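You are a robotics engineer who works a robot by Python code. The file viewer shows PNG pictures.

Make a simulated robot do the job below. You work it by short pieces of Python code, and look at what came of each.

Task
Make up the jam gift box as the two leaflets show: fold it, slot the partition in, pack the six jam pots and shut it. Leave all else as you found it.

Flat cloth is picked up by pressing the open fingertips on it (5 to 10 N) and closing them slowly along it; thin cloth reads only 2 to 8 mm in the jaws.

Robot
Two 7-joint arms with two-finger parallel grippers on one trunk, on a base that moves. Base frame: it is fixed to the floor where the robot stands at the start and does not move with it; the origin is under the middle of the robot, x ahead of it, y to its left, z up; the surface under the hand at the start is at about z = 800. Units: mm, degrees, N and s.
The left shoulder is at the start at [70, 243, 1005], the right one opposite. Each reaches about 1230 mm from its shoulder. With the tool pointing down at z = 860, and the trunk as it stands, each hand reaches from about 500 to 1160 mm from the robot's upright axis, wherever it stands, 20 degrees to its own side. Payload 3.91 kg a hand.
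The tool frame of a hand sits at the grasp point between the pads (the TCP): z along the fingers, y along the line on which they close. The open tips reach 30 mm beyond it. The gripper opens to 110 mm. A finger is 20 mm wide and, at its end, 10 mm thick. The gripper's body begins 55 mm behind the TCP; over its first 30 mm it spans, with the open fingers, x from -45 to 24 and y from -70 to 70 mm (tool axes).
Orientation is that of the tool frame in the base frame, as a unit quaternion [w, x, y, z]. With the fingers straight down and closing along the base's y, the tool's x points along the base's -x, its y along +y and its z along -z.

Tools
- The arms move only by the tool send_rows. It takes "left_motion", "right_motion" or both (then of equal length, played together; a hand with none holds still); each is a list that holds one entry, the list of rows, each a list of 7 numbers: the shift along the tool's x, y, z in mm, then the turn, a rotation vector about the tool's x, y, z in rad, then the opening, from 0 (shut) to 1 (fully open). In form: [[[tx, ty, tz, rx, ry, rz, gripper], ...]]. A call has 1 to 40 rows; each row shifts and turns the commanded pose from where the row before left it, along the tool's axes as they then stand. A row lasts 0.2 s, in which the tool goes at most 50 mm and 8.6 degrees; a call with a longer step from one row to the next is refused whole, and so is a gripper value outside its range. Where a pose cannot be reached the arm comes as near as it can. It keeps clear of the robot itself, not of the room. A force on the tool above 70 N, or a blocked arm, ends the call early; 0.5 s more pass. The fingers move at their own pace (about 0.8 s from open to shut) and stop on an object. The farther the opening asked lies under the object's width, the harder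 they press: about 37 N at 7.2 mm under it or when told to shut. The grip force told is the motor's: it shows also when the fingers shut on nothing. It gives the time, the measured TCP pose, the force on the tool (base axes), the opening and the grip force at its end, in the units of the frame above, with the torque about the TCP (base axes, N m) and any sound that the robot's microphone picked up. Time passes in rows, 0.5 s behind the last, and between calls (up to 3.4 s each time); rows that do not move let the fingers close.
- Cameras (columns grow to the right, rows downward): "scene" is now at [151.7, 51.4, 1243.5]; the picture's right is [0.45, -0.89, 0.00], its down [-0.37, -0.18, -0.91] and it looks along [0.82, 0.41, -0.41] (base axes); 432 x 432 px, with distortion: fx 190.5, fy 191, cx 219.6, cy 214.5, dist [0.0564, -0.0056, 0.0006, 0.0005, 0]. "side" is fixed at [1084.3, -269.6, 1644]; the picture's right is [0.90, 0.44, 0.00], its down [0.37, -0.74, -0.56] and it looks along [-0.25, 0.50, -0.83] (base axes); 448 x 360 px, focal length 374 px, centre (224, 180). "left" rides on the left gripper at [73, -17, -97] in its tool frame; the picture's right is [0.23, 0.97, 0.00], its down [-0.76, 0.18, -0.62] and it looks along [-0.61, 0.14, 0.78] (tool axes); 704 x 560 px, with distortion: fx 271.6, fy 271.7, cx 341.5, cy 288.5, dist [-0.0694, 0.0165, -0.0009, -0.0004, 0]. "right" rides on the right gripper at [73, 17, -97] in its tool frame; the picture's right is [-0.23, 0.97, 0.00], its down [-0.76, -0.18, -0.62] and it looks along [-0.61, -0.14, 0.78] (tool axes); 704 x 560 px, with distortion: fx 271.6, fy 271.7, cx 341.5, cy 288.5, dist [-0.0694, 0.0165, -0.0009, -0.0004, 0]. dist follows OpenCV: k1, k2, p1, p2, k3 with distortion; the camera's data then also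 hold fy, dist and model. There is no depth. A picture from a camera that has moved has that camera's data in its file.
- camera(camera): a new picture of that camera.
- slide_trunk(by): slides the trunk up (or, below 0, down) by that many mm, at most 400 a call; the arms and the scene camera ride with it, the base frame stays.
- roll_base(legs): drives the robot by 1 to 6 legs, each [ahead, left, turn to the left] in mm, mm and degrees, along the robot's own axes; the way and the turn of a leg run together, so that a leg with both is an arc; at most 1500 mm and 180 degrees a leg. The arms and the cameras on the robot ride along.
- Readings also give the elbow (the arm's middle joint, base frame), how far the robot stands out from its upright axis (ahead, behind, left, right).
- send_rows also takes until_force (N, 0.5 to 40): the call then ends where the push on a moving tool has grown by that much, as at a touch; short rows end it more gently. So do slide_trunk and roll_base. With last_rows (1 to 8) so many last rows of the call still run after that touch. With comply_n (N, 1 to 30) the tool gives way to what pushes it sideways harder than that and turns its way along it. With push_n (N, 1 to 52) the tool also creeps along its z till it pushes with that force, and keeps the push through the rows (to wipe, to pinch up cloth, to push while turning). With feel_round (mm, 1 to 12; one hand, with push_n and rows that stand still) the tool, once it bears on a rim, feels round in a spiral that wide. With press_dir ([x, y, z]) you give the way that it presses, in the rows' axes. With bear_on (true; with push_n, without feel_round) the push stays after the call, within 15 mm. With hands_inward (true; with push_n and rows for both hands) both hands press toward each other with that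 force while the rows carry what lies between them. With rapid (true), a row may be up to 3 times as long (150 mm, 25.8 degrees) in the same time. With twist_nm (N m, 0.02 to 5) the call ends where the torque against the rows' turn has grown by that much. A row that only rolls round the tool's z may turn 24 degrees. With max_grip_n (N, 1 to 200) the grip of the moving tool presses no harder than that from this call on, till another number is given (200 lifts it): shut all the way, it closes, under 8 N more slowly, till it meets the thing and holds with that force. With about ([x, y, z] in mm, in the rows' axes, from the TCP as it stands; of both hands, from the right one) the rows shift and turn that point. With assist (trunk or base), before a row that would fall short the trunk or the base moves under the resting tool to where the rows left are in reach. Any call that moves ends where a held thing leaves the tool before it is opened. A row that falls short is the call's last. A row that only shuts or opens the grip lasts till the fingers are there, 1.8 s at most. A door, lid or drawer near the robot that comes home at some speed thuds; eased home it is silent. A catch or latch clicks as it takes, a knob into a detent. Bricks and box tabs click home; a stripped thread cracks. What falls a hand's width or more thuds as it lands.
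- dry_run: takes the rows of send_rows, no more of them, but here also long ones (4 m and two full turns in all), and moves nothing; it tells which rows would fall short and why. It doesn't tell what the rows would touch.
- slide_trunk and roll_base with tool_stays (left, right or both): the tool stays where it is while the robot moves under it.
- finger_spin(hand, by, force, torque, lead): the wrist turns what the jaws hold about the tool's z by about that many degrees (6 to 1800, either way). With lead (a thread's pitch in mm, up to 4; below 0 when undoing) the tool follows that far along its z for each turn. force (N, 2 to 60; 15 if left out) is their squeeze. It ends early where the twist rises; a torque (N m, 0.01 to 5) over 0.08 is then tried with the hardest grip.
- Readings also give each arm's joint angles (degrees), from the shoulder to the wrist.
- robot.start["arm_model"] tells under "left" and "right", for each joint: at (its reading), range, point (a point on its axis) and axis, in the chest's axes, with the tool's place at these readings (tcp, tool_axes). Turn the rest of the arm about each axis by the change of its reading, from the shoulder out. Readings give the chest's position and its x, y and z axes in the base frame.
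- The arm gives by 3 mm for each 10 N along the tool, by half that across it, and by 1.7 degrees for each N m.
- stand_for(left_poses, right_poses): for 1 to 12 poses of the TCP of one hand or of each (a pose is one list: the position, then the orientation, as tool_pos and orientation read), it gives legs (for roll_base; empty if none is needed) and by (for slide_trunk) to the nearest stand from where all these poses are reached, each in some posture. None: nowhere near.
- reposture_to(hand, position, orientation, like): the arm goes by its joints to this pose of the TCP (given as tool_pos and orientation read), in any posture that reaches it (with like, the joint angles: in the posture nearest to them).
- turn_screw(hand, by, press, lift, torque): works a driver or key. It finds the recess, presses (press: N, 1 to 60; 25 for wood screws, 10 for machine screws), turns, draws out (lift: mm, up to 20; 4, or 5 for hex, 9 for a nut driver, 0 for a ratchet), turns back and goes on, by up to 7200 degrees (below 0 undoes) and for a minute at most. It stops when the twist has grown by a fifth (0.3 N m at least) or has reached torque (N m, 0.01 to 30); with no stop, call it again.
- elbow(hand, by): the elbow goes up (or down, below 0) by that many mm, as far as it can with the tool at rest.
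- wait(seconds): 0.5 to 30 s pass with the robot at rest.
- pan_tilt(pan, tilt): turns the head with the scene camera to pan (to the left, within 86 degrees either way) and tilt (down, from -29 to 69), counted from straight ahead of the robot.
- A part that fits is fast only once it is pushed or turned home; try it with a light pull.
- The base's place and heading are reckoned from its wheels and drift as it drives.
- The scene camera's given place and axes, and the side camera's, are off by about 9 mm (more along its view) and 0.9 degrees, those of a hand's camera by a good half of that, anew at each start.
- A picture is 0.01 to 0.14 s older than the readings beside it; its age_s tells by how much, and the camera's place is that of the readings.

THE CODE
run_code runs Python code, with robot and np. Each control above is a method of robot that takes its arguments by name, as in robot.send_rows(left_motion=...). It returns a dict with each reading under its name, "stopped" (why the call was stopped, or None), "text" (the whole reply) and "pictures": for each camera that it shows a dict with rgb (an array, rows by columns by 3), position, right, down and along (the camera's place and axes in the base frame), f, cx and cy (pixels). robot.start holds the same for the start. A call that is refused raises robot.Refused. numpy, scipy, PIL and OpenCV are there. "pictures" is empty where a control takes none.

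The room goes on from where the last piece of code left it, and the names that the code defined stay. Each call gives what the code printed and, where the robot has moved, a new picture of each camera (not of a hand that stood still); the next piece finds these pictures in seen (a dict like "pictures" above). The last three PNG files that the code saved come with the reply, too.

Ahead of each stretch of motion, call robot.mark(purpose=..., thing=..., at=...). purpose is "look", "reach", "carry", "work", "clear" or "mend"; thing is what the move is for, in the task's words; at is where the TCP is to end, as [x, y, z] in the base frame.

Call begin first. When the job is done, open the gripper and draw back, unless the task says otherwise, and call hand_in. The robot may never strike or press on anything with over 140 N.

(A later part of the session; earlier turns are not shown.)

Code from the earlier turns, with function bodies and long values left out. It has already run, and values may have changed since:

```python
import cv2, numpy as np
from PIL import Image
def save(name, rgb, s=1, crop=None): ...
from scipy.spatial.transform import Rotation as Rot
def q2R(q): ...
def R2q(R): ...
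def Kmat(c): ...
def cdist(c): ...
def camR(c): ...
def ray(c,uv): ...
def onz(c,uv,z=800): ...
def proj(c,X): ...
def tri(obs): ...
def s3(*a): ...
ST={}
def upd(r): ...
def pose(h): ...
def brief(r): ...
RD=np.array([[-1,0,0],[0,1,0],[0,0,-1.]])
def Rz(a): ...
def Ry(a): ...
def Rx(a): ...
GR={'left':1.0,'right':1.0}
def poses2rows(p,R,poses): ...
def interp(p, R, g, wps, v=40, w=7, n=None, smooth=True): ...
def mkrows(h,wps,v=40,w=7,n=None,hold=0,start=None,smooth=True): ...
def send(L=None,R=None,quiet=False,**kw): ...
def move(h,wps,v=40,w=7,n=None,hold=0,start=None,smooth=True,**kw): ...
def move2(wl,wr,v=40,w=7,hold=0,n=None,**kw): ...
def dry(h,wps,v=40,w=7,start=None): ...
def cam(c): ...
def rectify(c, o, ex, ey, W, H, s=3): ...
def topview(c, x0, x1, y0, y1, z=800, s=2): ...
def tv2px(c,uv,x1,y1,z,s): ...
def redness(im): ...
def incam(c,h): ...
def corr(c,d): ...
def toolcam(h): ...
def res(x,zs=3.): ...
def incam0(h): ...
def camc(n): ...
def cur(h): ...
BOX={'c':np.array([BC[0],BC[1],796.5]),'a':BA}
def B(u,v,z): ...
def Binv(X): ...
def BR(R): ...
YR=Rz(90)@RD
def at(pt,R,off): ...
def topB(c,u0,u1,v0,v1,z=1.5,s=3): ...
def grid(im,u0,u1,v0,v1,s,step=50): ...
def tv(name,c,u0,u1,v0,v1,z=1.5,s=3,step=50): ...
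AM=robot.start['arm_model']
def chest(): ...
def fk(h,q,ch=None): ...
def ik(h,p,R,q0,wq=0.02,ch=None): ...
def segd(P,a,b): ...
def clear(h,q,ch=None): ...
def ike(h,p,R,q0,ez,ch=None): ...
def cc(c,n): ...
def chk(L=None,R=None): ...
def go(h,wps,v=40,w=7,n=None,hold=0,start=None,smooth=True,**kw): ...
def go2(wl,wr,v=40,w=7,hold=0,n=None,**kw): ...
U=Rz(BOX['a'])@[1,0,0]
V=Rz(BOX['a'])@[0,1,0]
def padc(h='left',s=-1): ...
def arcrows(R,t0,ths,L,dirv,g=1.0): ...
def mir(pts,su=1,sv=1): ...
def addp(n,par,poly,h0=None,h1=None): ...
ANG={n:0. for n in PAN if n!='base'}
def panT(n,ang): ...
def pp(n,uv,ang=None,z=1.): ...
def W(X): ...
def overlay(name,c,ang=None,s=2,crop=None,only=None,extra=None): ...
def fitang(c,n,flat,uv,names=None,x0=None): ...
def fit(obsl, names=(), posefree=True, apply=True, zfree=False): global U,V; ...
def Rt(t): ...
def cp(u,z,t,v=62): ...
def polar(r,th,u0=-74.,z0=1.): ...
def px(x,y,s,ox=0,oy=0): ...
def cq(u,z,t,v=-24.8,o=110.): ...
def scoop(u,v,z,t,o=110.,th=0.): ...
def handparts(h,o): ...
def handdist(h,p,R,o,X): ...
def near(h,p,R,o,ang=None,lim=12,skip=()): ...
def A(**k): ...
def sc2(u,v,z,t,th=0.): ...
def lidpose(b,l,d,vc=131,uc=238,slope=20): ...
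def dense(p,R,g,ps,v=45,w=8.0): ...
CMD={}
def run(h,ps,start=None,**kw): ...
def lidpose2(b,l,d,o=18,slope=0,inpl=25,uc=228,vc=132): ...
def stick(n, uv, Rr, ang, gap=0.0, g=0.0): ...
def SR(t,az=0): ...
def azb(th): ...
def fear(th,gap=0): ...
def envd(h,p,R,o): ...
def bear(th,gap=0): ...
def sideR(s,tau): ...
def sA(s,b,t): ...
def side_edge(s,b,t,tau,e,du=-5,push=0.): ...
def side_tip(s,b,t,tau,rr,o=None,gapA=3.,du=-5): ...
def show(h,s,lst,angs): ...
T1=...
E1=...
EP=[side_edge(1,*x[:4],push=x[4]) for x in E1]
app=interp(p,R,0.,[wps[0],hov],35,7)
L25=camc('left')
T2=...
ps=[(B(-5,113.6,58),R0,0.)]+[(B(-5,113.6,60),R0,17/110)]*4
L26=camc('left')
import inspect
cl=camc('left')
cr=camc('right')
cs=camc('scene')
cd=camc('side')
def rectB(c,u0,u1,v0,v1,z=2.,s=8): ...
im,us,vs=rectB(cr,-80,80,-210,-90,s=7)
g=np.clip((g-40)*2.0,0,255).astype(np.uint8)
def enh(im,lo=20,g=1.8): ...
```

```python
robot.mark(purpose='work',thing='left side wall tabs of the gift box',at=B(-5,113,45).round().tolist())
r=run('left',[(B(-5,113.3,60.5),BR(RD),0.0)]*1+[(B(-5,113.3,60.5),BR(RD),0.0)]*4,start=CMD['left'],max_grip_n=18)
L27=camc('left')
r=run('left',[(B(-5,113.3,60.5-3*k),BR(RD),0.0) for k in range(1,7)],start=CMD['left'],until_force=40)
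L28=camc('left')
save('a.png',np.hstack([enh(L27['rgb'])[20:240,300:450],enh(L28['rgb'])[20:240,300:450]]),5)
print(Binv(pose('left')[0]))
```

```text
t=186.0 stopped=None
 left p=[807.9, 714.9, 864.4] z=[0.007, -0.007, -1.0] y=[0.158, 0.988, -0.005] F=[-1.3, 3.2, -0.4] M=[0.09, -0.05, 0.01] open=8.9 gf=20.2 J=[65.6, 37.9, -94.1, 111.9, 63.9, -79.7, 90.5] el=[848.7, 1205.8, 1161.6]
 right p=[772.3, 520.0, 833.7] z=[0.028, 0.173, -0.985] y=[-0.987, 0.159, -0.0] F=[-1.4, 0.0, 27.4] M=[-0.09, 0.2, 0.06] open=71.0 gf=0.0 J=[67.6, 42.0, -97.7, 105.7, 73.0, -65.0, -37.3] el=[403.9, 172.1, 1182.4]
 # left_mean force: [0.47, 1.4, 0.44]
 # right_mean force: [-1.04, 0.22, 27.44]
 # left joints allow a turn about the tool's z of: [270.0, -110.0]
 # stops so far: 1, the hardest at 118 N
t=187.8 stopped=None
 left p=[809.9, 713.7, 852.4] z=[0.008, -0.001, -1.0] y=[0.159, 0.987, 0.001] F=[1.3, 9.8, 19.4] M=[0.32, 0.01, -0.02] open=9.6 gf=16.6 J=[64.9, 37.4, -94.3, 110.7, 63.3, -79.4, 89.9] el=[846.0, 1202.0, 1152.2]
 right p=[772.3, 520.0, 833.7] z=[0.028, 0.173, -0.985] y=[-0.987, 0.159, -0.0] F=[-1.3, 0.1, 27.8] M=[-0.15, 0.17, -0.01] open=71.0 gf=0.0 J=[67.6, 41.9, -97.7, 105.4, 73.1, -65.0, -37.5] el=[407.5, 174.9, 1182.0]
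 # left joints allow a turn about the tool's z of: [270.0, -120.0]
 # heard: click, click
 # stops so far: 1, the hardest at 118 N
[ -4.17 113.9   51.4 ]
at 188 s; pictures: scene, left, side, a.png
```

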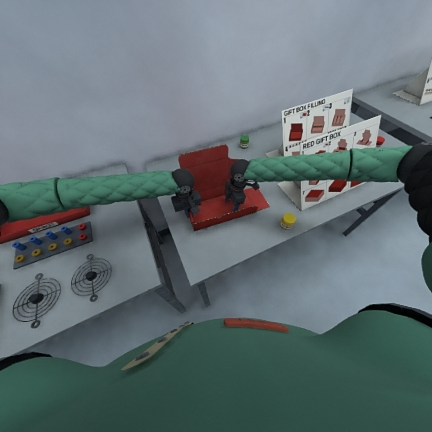

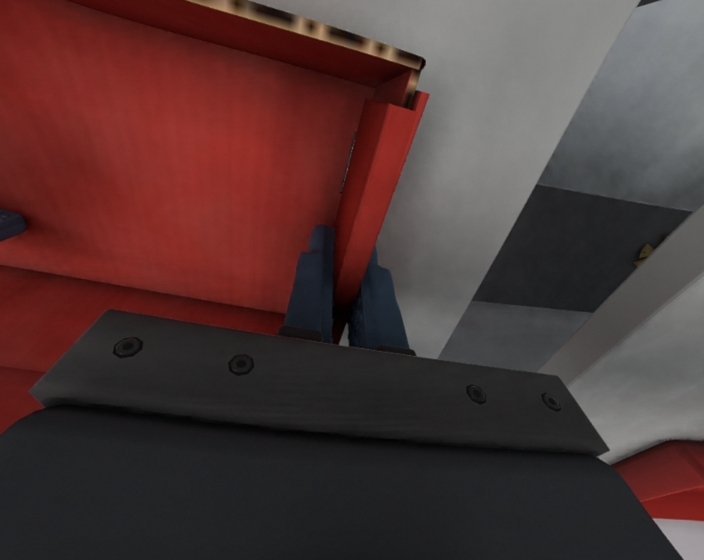

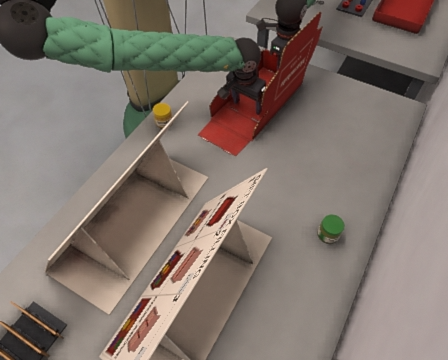

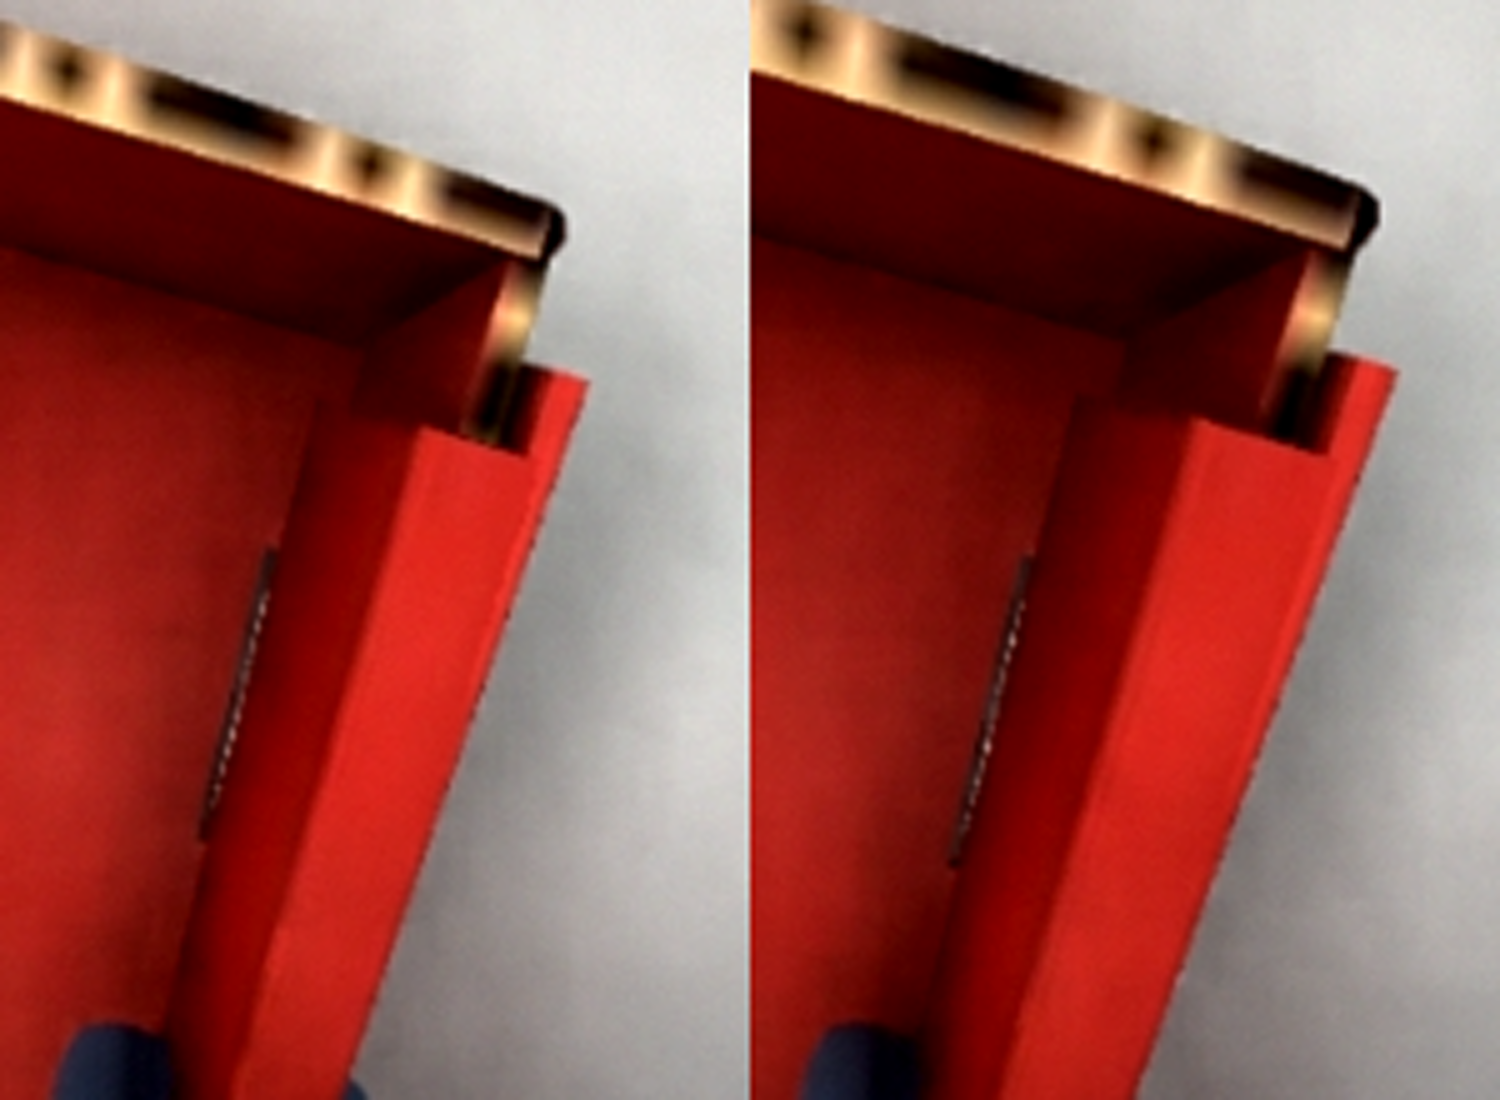

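```python
ANG.update(outL=90,topL=90,inL=90,feL=90,beL=90,front=88)
CMD['left']=(B(-5,113.3,42.5),BR(RD))
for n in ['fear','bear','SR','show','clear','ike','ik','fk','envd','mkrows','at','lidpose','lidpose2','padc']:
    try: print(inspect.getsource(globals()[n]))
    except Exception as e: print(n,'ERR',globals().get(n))
def pb(seq):
    for p,R,g in seq:
        Rb=Rz(BOX['a']).T@R
        print(np.round(Binv(p)).tolist(),'tip',np.round(Binv(p+30*R[:,2])).tolist(),'z',np.round(Rb[:,2],2).tolist(),'x',np.round(Rb[:,0],2).tolist(),round(g*110))
L=[k for k,v in globals().items() if isinstance(v,list) and len(v)>0 and isinstance(v[0],tuple) and len(v[0])==3 and isinstance(v[0][1],np.ndarray) and v[0][1].shape==(3,3)]
print(L)
for n in ['E1','T1','T2']:
    print(n); pb(globals()[n])
```

```text
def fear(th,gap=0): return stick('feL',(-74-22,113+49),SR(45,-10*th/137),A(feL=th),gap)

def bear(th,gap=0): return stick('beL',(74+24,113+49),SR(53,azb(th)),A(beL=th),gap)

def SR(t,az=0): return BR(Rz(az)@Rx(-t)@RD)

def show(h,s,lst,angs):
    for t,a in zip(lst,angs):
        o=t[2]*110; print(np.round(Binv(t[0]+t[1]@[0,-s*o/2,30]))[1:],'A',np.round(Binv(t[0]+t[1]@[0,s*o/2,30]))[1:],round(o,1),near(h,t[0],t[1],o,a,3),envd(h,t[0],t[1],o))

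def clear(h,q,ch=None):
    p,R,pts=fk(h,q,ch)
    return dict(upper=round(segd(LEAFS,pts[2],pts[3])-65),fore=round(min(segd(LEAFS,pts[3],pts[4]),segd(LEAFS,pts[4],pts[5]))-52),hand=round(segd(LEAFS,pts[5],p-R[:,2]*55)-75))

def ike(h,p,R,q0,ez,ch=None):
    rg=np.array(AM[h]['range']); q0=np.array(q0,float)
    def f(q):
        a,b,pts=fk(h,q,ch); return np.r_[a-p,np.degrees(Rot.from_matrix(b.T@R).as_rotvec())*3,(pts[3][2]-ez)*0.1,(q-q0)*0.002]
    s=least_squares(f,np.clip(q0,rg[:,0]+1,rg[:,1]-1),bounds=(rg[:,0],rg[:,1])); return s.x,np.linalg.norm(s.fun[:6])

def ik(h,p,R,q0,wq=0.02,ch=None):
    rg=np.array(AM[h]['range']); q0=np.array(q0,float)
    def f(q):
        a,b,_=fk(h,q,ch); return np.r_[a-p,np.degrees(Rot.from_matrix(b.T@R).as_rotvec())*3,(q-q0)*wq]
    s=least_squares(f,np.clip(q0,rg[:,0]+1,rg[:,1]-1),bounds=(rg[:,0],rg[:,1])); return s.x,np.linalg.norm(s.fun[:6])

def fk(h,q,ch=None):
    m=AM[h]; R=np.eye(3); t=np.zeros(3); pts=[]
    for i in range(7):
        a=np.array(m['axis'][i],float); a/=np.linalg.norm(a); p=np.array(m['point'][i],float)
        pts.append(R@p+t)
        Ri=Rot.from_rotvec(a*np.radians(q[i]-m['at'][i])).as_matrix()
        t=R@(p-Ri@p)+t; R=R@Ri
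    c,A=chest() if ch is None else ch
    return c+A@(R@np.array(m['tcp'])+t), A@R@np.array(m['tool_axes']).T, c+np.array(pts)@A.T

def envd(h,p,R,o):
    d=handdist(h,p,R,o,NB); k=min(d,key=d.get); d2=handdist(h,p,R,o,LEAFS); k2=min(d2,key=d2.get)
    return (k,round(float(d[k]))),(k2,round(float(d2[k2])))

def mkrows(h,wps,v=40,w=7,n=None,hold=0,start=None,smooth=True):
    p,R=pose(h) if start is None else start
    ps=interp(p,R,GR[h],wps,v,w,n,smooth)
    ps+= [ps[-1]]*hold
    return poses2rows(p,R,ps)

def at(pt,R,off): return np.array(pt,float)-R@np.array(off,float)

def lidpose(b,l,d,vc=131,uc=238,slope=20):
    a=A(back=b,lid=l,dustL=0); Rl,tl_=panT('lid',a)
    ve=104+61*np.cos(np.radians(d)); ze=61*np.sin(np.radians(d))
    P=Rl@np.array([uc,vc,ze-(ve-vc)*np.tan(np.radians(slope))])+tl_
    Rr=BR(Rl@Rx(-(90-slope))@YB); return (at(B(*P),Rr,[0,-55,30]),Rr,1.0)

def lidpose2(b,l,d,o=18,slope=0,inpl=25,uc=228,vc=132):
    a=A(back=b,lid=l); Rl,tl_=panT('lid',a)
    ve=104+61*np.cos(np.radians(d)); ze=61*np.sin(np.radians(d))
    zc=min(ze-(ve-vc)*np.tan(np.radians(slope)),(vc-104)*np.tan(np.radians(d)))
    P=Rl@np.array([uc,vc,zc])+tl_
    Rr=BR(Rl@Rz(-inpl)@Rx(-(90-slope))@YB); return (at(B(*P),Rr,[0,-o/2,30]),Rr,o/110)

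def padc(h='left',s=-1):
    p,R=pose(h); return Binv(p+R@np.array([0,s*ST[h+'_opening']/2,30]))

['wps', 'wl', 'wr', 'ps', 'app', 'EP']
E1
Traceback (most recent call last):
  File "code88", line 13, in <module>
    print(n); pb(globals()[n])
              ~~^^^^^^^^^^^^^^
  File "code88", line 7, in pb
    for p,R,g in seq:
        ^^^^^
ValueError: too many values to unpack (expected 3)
at 188 s; pictures: none, as the robot has not moved
```

```python
print(E1); print(T1); print(T2)
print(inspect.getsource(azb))
pb(EP); print(); pb(ps[:12]); print(); pb(app)
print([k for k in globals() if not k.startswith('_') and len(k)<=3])
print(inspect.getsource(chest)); print(chest()); print(AM['left']['range'])
```

```text
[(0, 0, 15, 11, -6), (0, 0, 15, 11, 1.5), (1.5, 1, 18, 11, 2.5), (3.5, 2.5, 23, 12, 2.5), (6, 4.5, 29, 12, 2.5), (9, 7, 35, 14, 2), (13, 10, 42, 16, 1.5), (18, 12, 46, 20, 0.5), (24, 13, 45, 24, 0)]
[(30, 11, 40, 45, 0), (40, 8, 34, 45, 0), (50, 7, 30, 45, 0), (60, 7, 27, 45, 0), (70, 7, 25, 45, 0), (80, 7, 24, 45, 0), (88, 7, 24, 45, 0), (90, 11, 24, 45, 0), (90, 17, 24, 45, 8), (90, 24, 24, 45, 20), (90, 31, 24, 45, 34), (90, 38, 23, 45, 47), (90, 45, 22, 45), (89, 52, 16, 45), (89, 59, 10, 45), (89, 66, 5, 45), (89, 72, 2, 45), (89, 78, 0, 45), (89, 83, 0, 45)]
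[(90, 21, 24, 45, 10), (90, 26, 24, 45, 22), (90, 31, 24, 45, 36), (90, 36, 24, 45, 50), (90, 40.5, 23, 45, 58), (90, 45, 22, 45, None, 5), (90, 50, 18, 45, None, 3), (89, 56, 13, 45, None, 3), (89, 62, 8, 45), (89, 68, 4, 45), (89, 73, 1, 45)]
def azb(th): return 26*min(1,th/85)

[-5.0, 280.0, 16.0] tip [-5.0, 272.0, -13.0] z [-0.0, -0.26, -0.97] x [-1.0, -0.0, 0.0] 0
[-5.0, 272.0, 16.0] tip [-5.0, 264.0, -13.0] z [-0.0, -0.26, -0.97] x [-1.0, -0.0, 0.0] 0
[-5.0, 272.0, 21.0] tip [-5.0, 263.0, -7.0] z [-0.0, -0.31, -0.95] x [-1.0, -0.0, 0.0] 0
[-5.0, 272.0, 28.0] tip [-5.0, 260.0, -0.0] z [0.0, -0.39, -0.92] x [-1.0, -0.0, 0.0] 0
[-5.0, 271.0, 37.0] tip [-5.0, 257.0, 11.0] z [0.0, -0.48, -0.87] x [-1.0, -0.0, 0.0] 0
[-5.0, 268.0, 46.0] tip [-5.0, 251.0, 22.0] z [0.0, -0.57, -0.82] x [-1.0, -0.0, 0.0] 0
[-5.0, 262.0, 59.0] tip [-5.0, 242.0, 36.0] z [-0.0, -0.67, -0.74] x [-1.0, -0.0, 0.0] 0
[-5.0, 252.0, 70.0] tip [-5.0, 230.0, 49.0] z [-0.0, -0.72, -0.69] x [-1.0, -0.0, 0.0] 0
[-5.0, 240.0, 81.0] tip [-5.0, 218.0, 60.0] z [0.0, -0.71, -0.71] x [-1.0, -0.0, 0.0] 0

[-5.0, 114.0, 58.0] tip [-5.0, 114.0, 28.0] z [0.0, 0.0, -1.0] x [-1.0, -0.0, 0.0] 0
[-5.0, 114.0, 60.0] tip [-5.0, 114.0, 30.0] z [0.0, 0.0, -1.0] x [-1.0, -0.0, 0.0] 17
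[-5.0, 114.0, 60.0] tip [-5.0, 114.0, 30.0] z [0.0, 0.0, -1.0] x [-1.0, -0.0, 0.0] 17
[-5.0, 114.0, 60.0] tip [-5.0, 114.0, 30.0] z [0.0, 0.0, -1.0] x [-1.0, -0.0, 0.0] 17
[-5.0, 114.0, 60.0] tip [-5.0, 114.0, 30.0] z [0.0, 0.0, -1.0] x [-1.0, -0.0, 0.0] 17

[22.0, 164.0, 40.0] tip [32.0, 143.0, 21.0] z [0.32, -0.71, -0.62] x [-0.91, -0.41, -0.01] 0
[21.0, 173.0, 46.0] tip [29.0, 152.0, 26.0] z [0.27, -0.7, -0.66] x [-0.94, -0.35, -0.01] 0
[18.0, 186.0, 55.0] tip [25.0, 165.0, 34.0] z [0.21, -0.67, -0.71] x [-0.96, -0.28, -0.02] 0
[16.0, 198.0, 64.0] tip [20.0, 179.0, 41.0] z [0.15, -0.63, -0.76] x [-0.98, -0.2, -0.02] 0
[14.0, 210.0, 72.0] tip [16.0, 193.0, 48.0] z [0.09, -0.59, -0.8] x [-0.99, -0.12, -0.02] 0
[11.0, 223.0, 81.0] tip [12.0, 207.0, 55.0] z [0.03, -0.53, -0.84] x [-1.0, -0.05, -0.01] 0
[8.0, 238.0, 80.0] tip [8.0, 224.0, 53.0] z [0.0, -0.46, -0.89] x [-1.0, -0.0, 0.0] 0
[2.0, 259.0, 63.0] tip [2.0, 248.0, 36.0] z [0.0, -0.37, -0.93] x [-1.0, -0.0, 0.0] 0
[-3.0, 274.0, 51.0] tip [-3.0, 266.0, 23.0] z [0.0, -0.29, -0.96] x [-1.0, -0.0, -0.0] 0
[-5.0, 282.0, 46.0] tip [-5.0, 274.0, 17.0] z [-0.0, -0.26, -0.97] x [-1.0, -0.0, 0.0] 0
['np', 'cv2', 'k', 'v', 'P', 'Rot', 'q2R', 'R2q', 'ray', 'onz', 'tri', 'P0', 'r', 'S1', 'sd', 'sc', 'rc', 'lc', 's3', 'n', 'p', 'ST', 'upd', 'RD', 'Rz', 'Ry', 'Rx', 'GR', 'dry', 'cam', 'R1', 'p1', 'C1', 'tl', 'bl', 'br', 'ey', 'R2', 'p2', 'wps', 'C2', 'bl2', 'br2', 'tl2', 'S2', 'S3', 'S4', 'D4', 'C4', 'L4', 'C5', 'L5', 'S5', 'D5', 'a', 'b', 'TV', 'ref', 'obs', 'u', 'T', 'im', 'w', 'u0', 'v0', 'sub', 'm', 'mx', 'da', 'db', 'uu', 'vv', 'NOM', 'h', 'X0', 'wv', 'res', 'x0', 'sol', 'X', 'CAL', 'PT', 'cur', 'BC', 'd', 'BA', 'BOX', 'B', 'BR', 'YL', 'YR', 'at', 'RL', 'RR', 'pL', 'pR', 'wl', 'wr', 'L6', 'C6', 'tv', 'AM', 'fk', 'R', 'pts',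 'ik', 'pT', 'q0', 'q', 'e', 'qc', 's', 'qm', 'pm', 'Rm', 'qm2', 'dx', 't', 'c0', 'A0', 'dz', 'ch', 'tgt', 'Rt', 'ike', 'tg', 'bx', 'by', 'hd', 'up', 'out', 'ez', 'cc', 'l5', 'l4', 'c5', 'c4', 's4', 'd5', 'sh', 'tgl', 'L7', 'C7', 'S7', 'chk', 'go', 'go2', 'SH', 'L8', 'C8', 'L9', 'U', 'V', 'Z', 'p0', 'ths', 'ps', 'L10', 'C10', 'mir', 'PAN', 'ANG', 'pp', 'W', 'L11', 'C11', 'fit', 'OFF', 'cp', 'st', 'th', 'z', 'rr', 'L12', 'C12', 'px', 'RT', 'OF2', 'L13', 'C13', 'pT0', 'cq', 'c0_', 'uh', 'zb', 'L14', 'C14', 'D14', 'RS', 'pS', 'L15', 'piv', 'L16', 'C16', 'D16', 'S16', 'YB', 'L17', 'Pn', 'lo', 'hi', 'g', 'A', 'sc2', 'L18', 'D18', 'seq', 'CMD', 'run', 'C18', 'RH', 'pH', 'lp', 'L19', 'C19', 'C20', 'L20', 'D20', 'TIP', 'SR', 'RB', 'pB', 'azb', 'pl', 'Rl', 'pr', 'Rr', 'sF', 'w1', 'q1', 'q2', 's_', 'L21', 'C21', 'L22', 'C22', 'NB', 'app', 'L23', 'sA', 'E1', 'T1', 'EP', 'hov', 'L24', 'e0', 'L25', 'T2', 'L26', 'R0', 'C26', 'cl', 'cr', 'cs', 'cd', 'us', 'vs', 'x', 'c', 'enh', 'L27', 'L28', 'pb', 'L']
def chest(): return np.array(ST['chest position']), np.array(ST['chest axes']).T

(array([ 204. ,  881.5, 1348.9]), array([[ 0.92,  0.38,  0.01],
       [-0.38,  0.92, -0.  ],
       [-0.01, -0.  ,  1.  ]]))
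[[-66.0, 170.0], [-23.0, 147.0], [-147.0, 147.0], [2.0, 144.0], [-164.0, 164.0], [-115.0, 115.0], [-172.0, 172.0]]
at 188 s; pictures: none, as the robot has not moved
```

```python
M_=np.diag([1.,-1,1])
def mirp(t):
    p,R,g=t; return (W(M_@Binv(p)).reshape(3), BR(M_@(Rz(BOX['a']).T@R)@M_), g)
def setbox(c,a):
    global U,V
    BOX['c']=np.array([c[0],c[1],c[2] if len(c)>2 else 801.],float); BOX['a']=a; U=Rz(a)@[1,0,0]; V=Rz(a)@[0,1,0]
BOX0=dict(c=BOX['c'].copy(),a=BOX['a'])
# table front edge from the scene picture
for pxl in [(191.5,285),(260,250),(330,220),(395,193)]: print(onz(cs,pxl,801) if True else None)
def seqs():
    F=[mirp(fear(th)) for th in (0,45,90,137)]; Bk=[mirp(bear(th)) for th in (0,45,90,137)]
    E=[side_edge(-1,b,t,tau,e,push=pu) for b,t,tau,e,pu in E1[::2]]
    T=[side_tip(-1,*x) for x in (T1[0],T1[3],T1[6])]+[side_tip(-1,*x) for x in T2[::2]]
    return F+Bk+E+T+[(B(-5,-113,45),BR(RD),0)]
POTY=np.array([[577+26*np.cos(a),353+26*np.sin(a),z] for a in np.arange(0,6.28,0.5) for z in (805,830,855)])
for c,a in [((795,700),-9),((790,660),-35),((780,650),-50),((720,640),-60),((760,640),-70)]:
    setbox(c,a); S=seqs(); q=ST['right_joint angles']; worst=[]
    for p,R,g in S:
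        q,e=ike('right',p,R,q,1182); cl_=clear('right',q)
        worst.append((round(e),cl_['fore'],envd('right',p,R,g*110)[1][1],round(min(handdist('right',p,R,g*110,POTY).values())),round(q[3]),round(q[5]),round(q[6])))
    w=np.array(worst); ql,el=ike('left',B(-5,113,51),BR(RD),ST['left_joint angles'],1155)
    print(c,a,'err',w[:,0].max(),'fore',w[:,1].min(),'hand',w[:,2].min(),'pot',w[:,3].min(),'j4',w[:,4].max(),'j6',w[:,5].min(),w[:,5].max(),'j7',w[:,6].min(),w[:,6].max(),'| left',np.round(ql),round(el,1))
setbox(BOX0['c'],BOX0['a'])
```

```text
[[535.44 829.26 801.  ]]
[[524.21 527.33 801.  ]]
[[492.13 172.57 801.  ]]
[[ 457.22 -202.18  801.  ]]
(795, 700) -9 err 0 fore 5 hand 21 pot 55 j4 112 j6 -76 -13 j7 -2 65 | left [ 60.  48. -90. 117.  61. -79.  85.] 0.0
(790, 660) -35 err 0 fore 42 hand 36 pot -3 j4 124 j6 -76 -12 j7 25 160 | left [ 63.  42. -91. 109.  64. -79.  57.] 0.0
(780, 650) -50 err 1 fore 109 hand 97 pot 3 j4 132 j6 -76 -12 j7 83 172 | left [ 64.  39. -91. 105.  66. -79.  41.] 0.0
(720, 640) -60 err 2 fore 194 hand 159 pot 20 j4 141 j6 -77 -17 j7 117 172 | left [ 65.  36. -94. 108.  65. -79.  38.] 0.0
(760, 640) -70 err 3 fore 183 hand 192 pot 48 j4 141 j6 -77 -30 j7 135 172 | left [ 65.  34. -92. 102.  67. -79.  22.] 0.0
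at 188 s; pictures: none, as the robot has not moved
```

```python
for c,a in [((800,690),-25),((800,690),-30),((810,690),-35),((780,700),-30),((770,700),-35),((820,685),-40)]:
    setbox(c,a); S=seqs(); q=ST['right_joint angles']; worst=[]
    for p,R,g in S:
        q,e=ike('right',p,R,q,1182); cl_=clear('right',q)
        worst.append((round(e),cl_['fore'],envd('right',p,R,g*110)[1][1],round(min(handdist('right',p,R,g*110,POTY).values())),round(q[3]),round(q[5]),round(q[6])))
    w=np.array(worst); ql,el=ike('left',B(-5,113,51),BR(RD),ST['left_joint angles'],1155)
    print(c,a,'err',w[:,0].max(),'fore',w[:,1].min(),w[:,1].argmin(),'hand',w[:,2].min(),w[:,2].argmin(),'pot',w[:,3].min(),w[:,3].argmin(),'j4',w[:,4].max(),'j6',w[:,5].min(),w[:,5].max(),'j7',w[:,6].min(),w[:,6].max(),'| left',np.round(ql),round(el,1),envd('left',B(-5,113,51),BR(RD),10)[0],'corners',B(-75,117,0).round()[:2],B(75,117,0).round()[:2])
setbox(BOX0['c'],BOX0['a'])
print(AM['right']['range'])
```

```text
(800, 690) -25 err 0 fore 27 4 hand 58 4 pot 20 10 j4 119 j6 -76 -15 j7 13 142 | left [ 61.  46. -89. 112.  63. -79.  66.] 0.0 ('body', 81) corners [781. 828.] [917. 764.]
(800, 690) -30 err 0 fore 42 4 hand 57 4 pot 12 10 j4 122 j6 -76 -12 j7 20 155 | left [ 61.  46. -89. 111.  64. -79.  60.] 0.0 ('body', 83) corners [794. 829.] [923. 754.]
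(810, 690) -35 err 0 fore 57 4 hand 65 4 pot 18 10 j4 124 j6 -76 -12 j7 30 163 | left [ 61.  45. -88. 108.  64. -79.  53.] 0.0 ('body', 86) corners [816. 829.] [939. 743.]
(780, 700) -30 err 0 fore 58 4 hand 66 4 pot 11 8 j4 124 j6 -76 -12 j7 23 158 | left [ 60.  47. -90. 113.  63. -79.  62.] 0.0 ('body', 78) corners [774. 839.] [903. 764.]
(770, 700) -35 err 0 fore 82 4 hand 79 4 pot 4 8 j4 127 j6 -76 -13 j7 35 167 | left [ 61.  46. -90. 113.  63. -79.  57.] 0.0 ('body', 81) corners [776. 839.] [899. 753.]
(820, 685) -40 err 0 fore 69 4 hand 73 4 pot 19 10 j4 125 j6 -76 -15 j7 44 169 | left [ 62.  44. -88. 106.  65. -79.  47.] 0.0 ('body', 93) corners [838. 823.] [953. 726.]
[[-66.0, 170.0], [-23.0, 147.0], [-147.0, 147.0], [2.0, 144.0], [-164.0, 164.0], [-115.0, 115.0], [-172.0, 172.0]]
at 188 s; pictures: none, as the robot has not moved
```

```python
NEWB=((812,692),-28.)
def boxat(f):
    setbox(BOX0['c'][:2]*(1-f)+np.array(NEWB[0])*f, BOX0['a']*(1-f)+NEWB[1]*f)
pr,Rr=pose('right'); startR=(pr+Rr[:,2]*8.0,Rr)
boxat(0); w1=(B(-12,-90,75),BR(Rx(10)@YR),0.45); w2=(B(-35,-120,135),BR(Rz(-15)@Rx(15)@YR),0.1)
print(np.round(Rz(BOX['a']).T@Rr,2))
boxat(1); F0=mirp(fear(0,gap=14)); w3=(F0[0]+[0,0,70]-12*U,F0[1],0.)
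print(np.round(Rz(BOX['a']).T@F0[1],2), Binv(F0[0]), np.degrees(Rot.from_matrix(Rr.T@F0[1]).as_rotvec()))
```

```text
[[ 0.   -1.   -0.  ]
 [-0.98 -0.    0.18]
 [-0.18 -0.   -0.98]]
[[-1.   -0.   -0.  ]
 [ 0.    0.71  0.71]
 [ 0.    0.71 -0.71]] [-100.03 -182.81   41.64] [-20.99 -35.45 103.64]
at 188 s; pictures: none, as the robot has not moved
```

```python
n=24
PR=interp(startR[0],startR[1],GR['right'],[w1,w2,w3,F0],n=n)
fs=np.clip((np.arange(1,n+1)-5)/13,0,1); fs=fs*fs*(3-2*fs)
PL=[]
for k in range(n):
    boxat(fs[k]); PL.append((B(-5,113.3,42.5+9.5*min(1,(k+1)/3)),BR(RD),0.))
    p,R,g=PR[k]; print(k,np.round(Binv(p)),near('right',p,R,g*110,lim=10),envd('right',p,R,g*110)[1],round(min(handdist('right',p,R,g*110,POTY).values())))
boxat(0)
rowsL=poses2rows(*CMD['left'],PL); rowsR=poses2rows(*startR,PR); chk(rowsL,rowsR); print('ok',np.abs(np.array(rowsR))[:,:6].max(0))
```

```text
0 [-11. -84.  37.] [('base', 'tip+', 4.5), ('base', 'tip-', 4.5)] ('cam', 173) 130
1 [-12. -88.  62.] [] ('cam', 167) 139
2 [-18. -97.  89.] [] ('cam', 154) 142
3 [ -26. -109.  112.] [] ('cam', 141) 142
4 [ -35. -120.  135.] [] ('cam', 135) 148
5 [ -42. -117.  134.] [] ('cam', 143) 145
6 [ -49. -117.  132.] [] ('cam', 152) 143
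7 [ -54. -121.  131.] [] ('wrist', 153) 138
8 [ -58. -127.  129.] [] ('wrist', 154) 132
9 [ -61. -134.  128.] [] ('wrist', 155) 128
10 [ -64. -143.  126.] [] ('wrist', 156) 128
11 [ -65. -153.  125.] [] ('wrist', 158) 130
12 [ -66. -163.  123.] [] ('wrist', 161) 134
13 [ -67. -172.  122.] [] ('wrist', 164) 129
14 [ -69. -179.  120.] [] ('wrist', 168) 122
15 [ -72. -185.  119.] [] ('wrist', 173) 118
16 [ -77. -189.  118.] [] ('wrist', 179) 117
17 [ -84. -189.  116.] [] ('wrist', 185) 117
18 [ -93. -187.  115.] [] ('wrist', 193) 119
19 [-103. -185.  113.] [] ('wrist', 201) 118
20 [-112. -183.  112.] [] ('wrist', 210) 114
21 [-106. -183.   79.] [] ('wrist', 197) 93
22 [-102. -183.   54.] [] ('wrist', 188) 76
23 [-100. -183.   42.] [] ('wrist', 183) 70
ok [ 8.93 23.02 28.28  0.02  0.03  0.1 ]
at 188 s; pictures: scene, side
```

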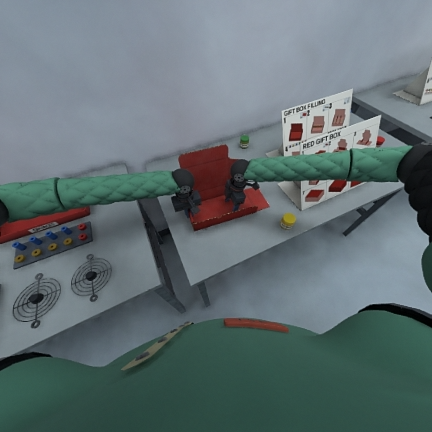

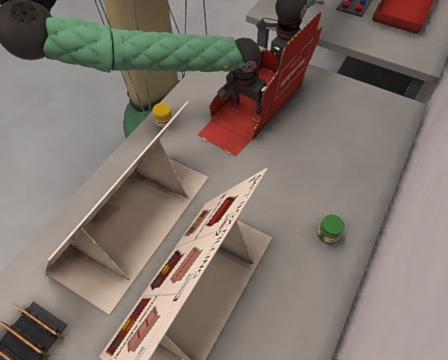

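```python
robot.mark(purpose='carry',thing='gift box, to make room for folding its right side',at=PL[-1][0].round().tolist())
r=send(rowsL,rowsR,max_grip_n=35)
CMD['left']=PL[-1][:2]; CMD['right']=PR[-1][:2]; boxat(1)
L29=camc('left'); C29=camc('right'); D29=camc('side')
overlay('a.png',L29,s=1.5); overlay('b.png',C29,s=1.5); overlay('c.png',D29,s=4,crop=(150,0,350,180))
```

```text
t=193.8 stopped=None
 left p=[860.9, 795.3, 855.4] z=[0.007, 0.002, -1.0] y=[0.466, 0.885, 0.005] F=[0.0, 0.8, -0.1] M=[0.09, -0.01, 0.0] open=8.8 gf=37.1 J=[67.8, 46.3, -96.9, 111.8, 65.7, -74.8, 64.4] el=[834.8, 1277.8, 1192.6]
 right p=[636.6, 574.5, 839.8] z=[0.331, 0.629, -0.704] y=[0.335, 0.619, 0.711] F=[-0.1, 0.2, 0.5] M=[0.01, 0.02, 0.01] open=0.0 gf=28.8 J=[47.3, 58.3, -87.4, 122.0, 73.2, -31.8, 60.5] el=[217.3, 137.2, 1135.2]
 # left joints allow a turn about the tool's z of: [240.0, -110.0]
 # right joints allow a turn about the tool's z of: [120.0, -360.0]
 # stops so far: 1, the hardest at 118 N
at 194 s; pictures: scene, right, left, side, a.png, b.png, c.png
```

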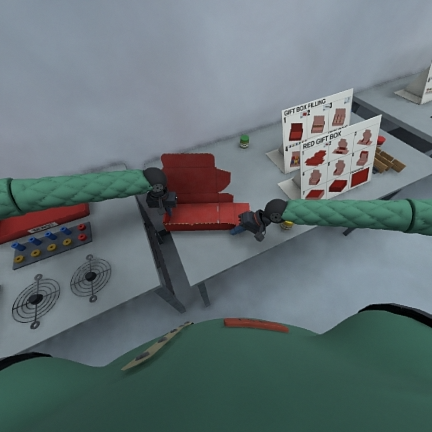

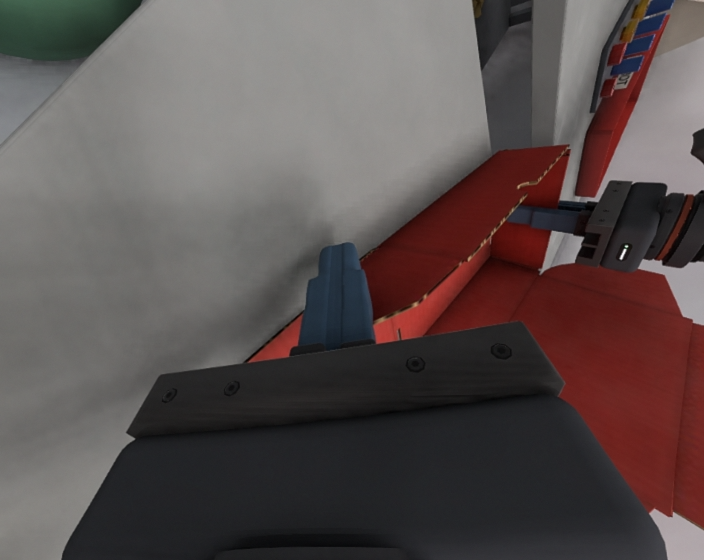

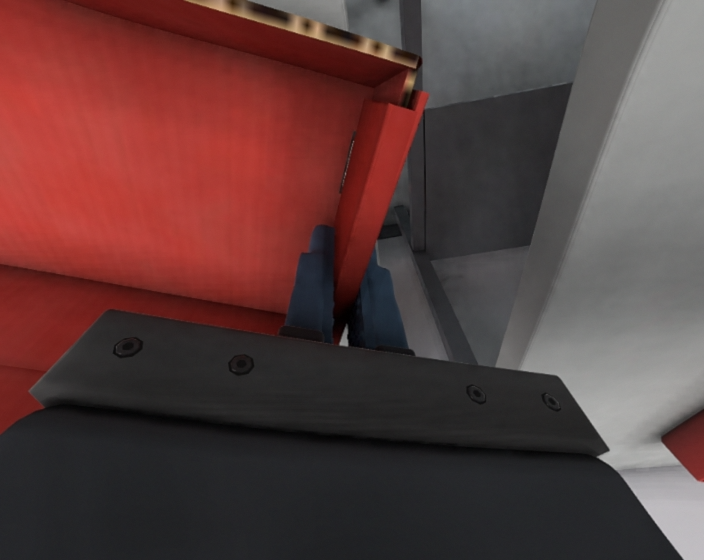

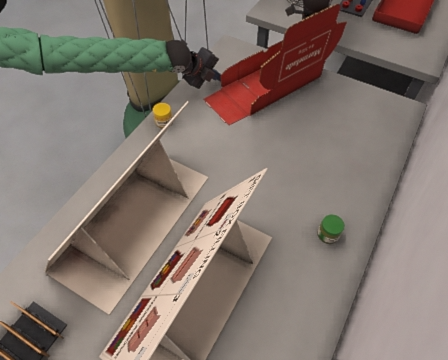

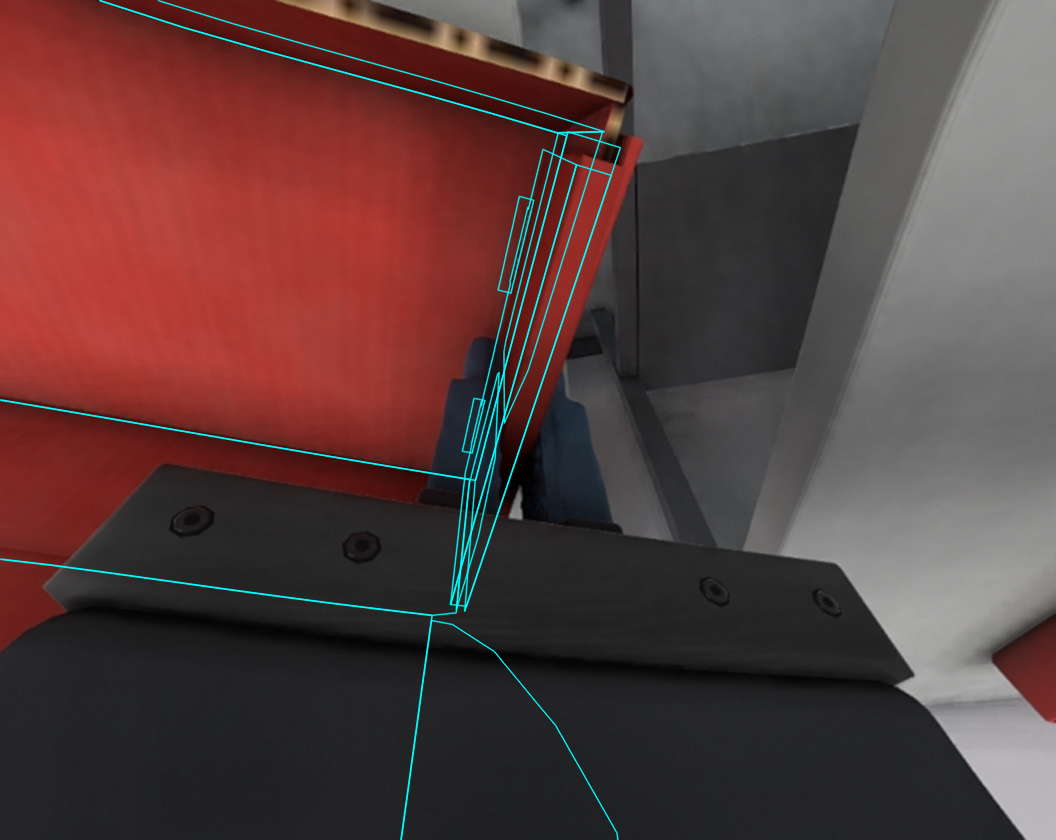

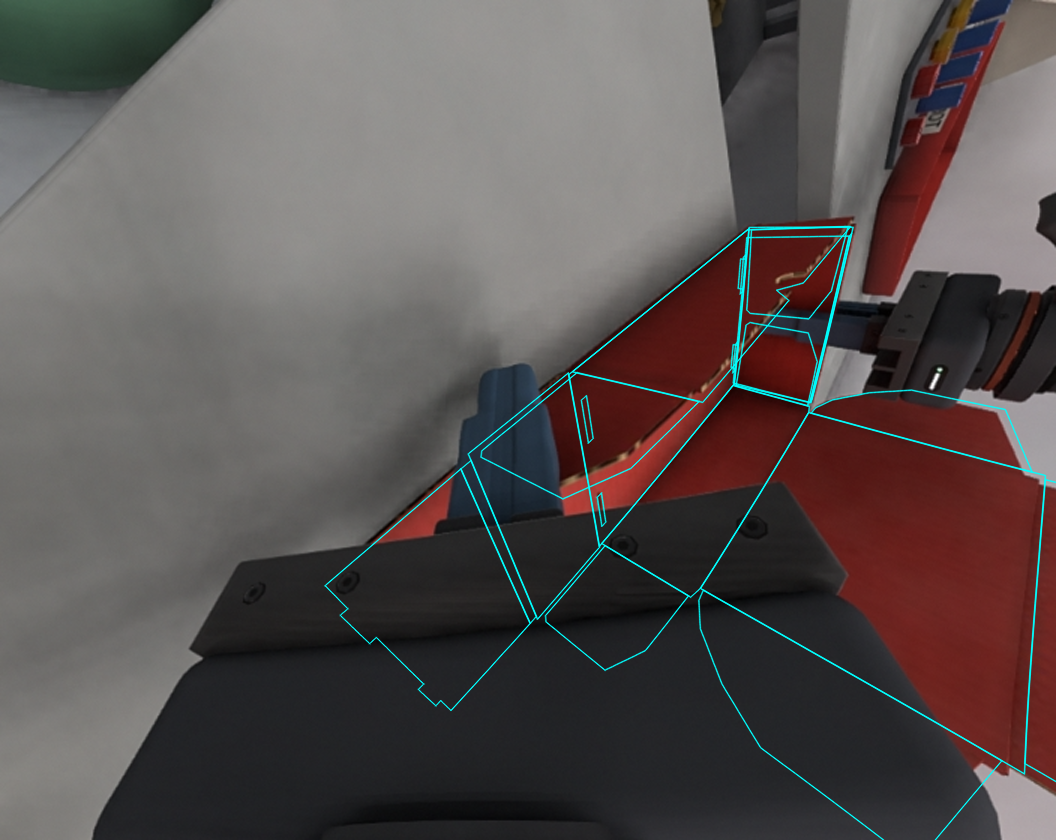

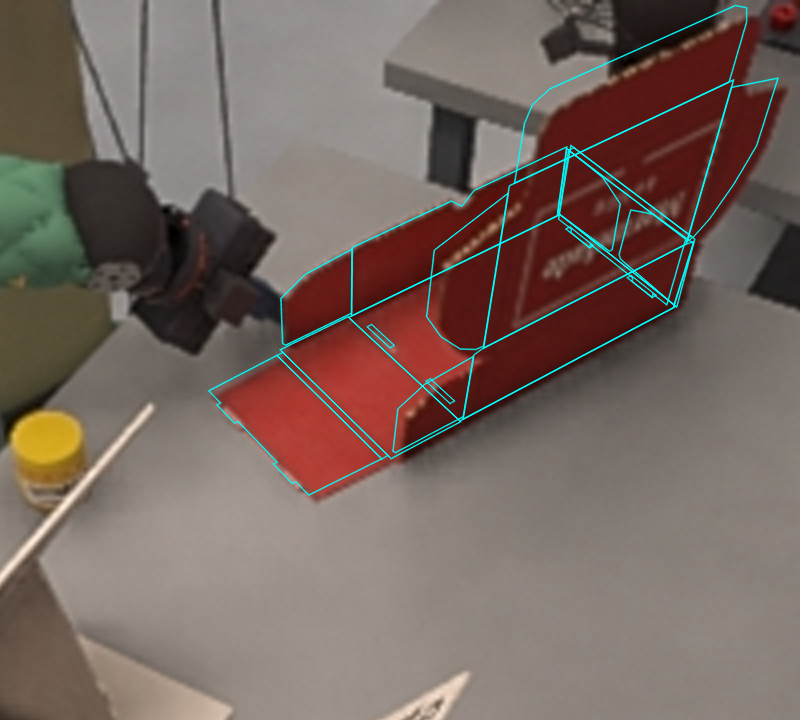

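```python
def zoom(name,c,crop,s,e=True,step=20):
    im=c['rgb'][crop[1]:crop[3],crop[0]:crop[2]]; im=enh(im,10,1.5) if e else im
    im=cv2.resize(im,None,fx=s,fy=s,interpolation=cv2.INTER_CUBIC).copy()
    for x in range((crop[0]//step+1)*step,crop[2],step):
        X=int((x-crop[0]+0.5)*s); cv2.line(im,(X,0),(X,8),(255,255,0),1); cv2.putText(im,str(x),(X-12,20),0,0.4,(255,255,0))
    for y in range((crop[1]//step+1)*step,crop[3],step):
        Y=int((y-crop[1]+0.5)*s); cv2.line(im,(0,Y),(8,Y),(255,255,0),1); cv2.putText(im,str(y),(10,Y+4),0,0.4,(255,255,0))
    if name: Image.fromarray(im).save(name)
    return im
zoom('a.png',C29,(340,120,704,340),4); zoom('b.png',C29,(440,280,704,560),4); zoom('c.png',D29,(195,0,355,135),8);
```

```text
at 194 s; pictures: a.png, b.png, c.png
```

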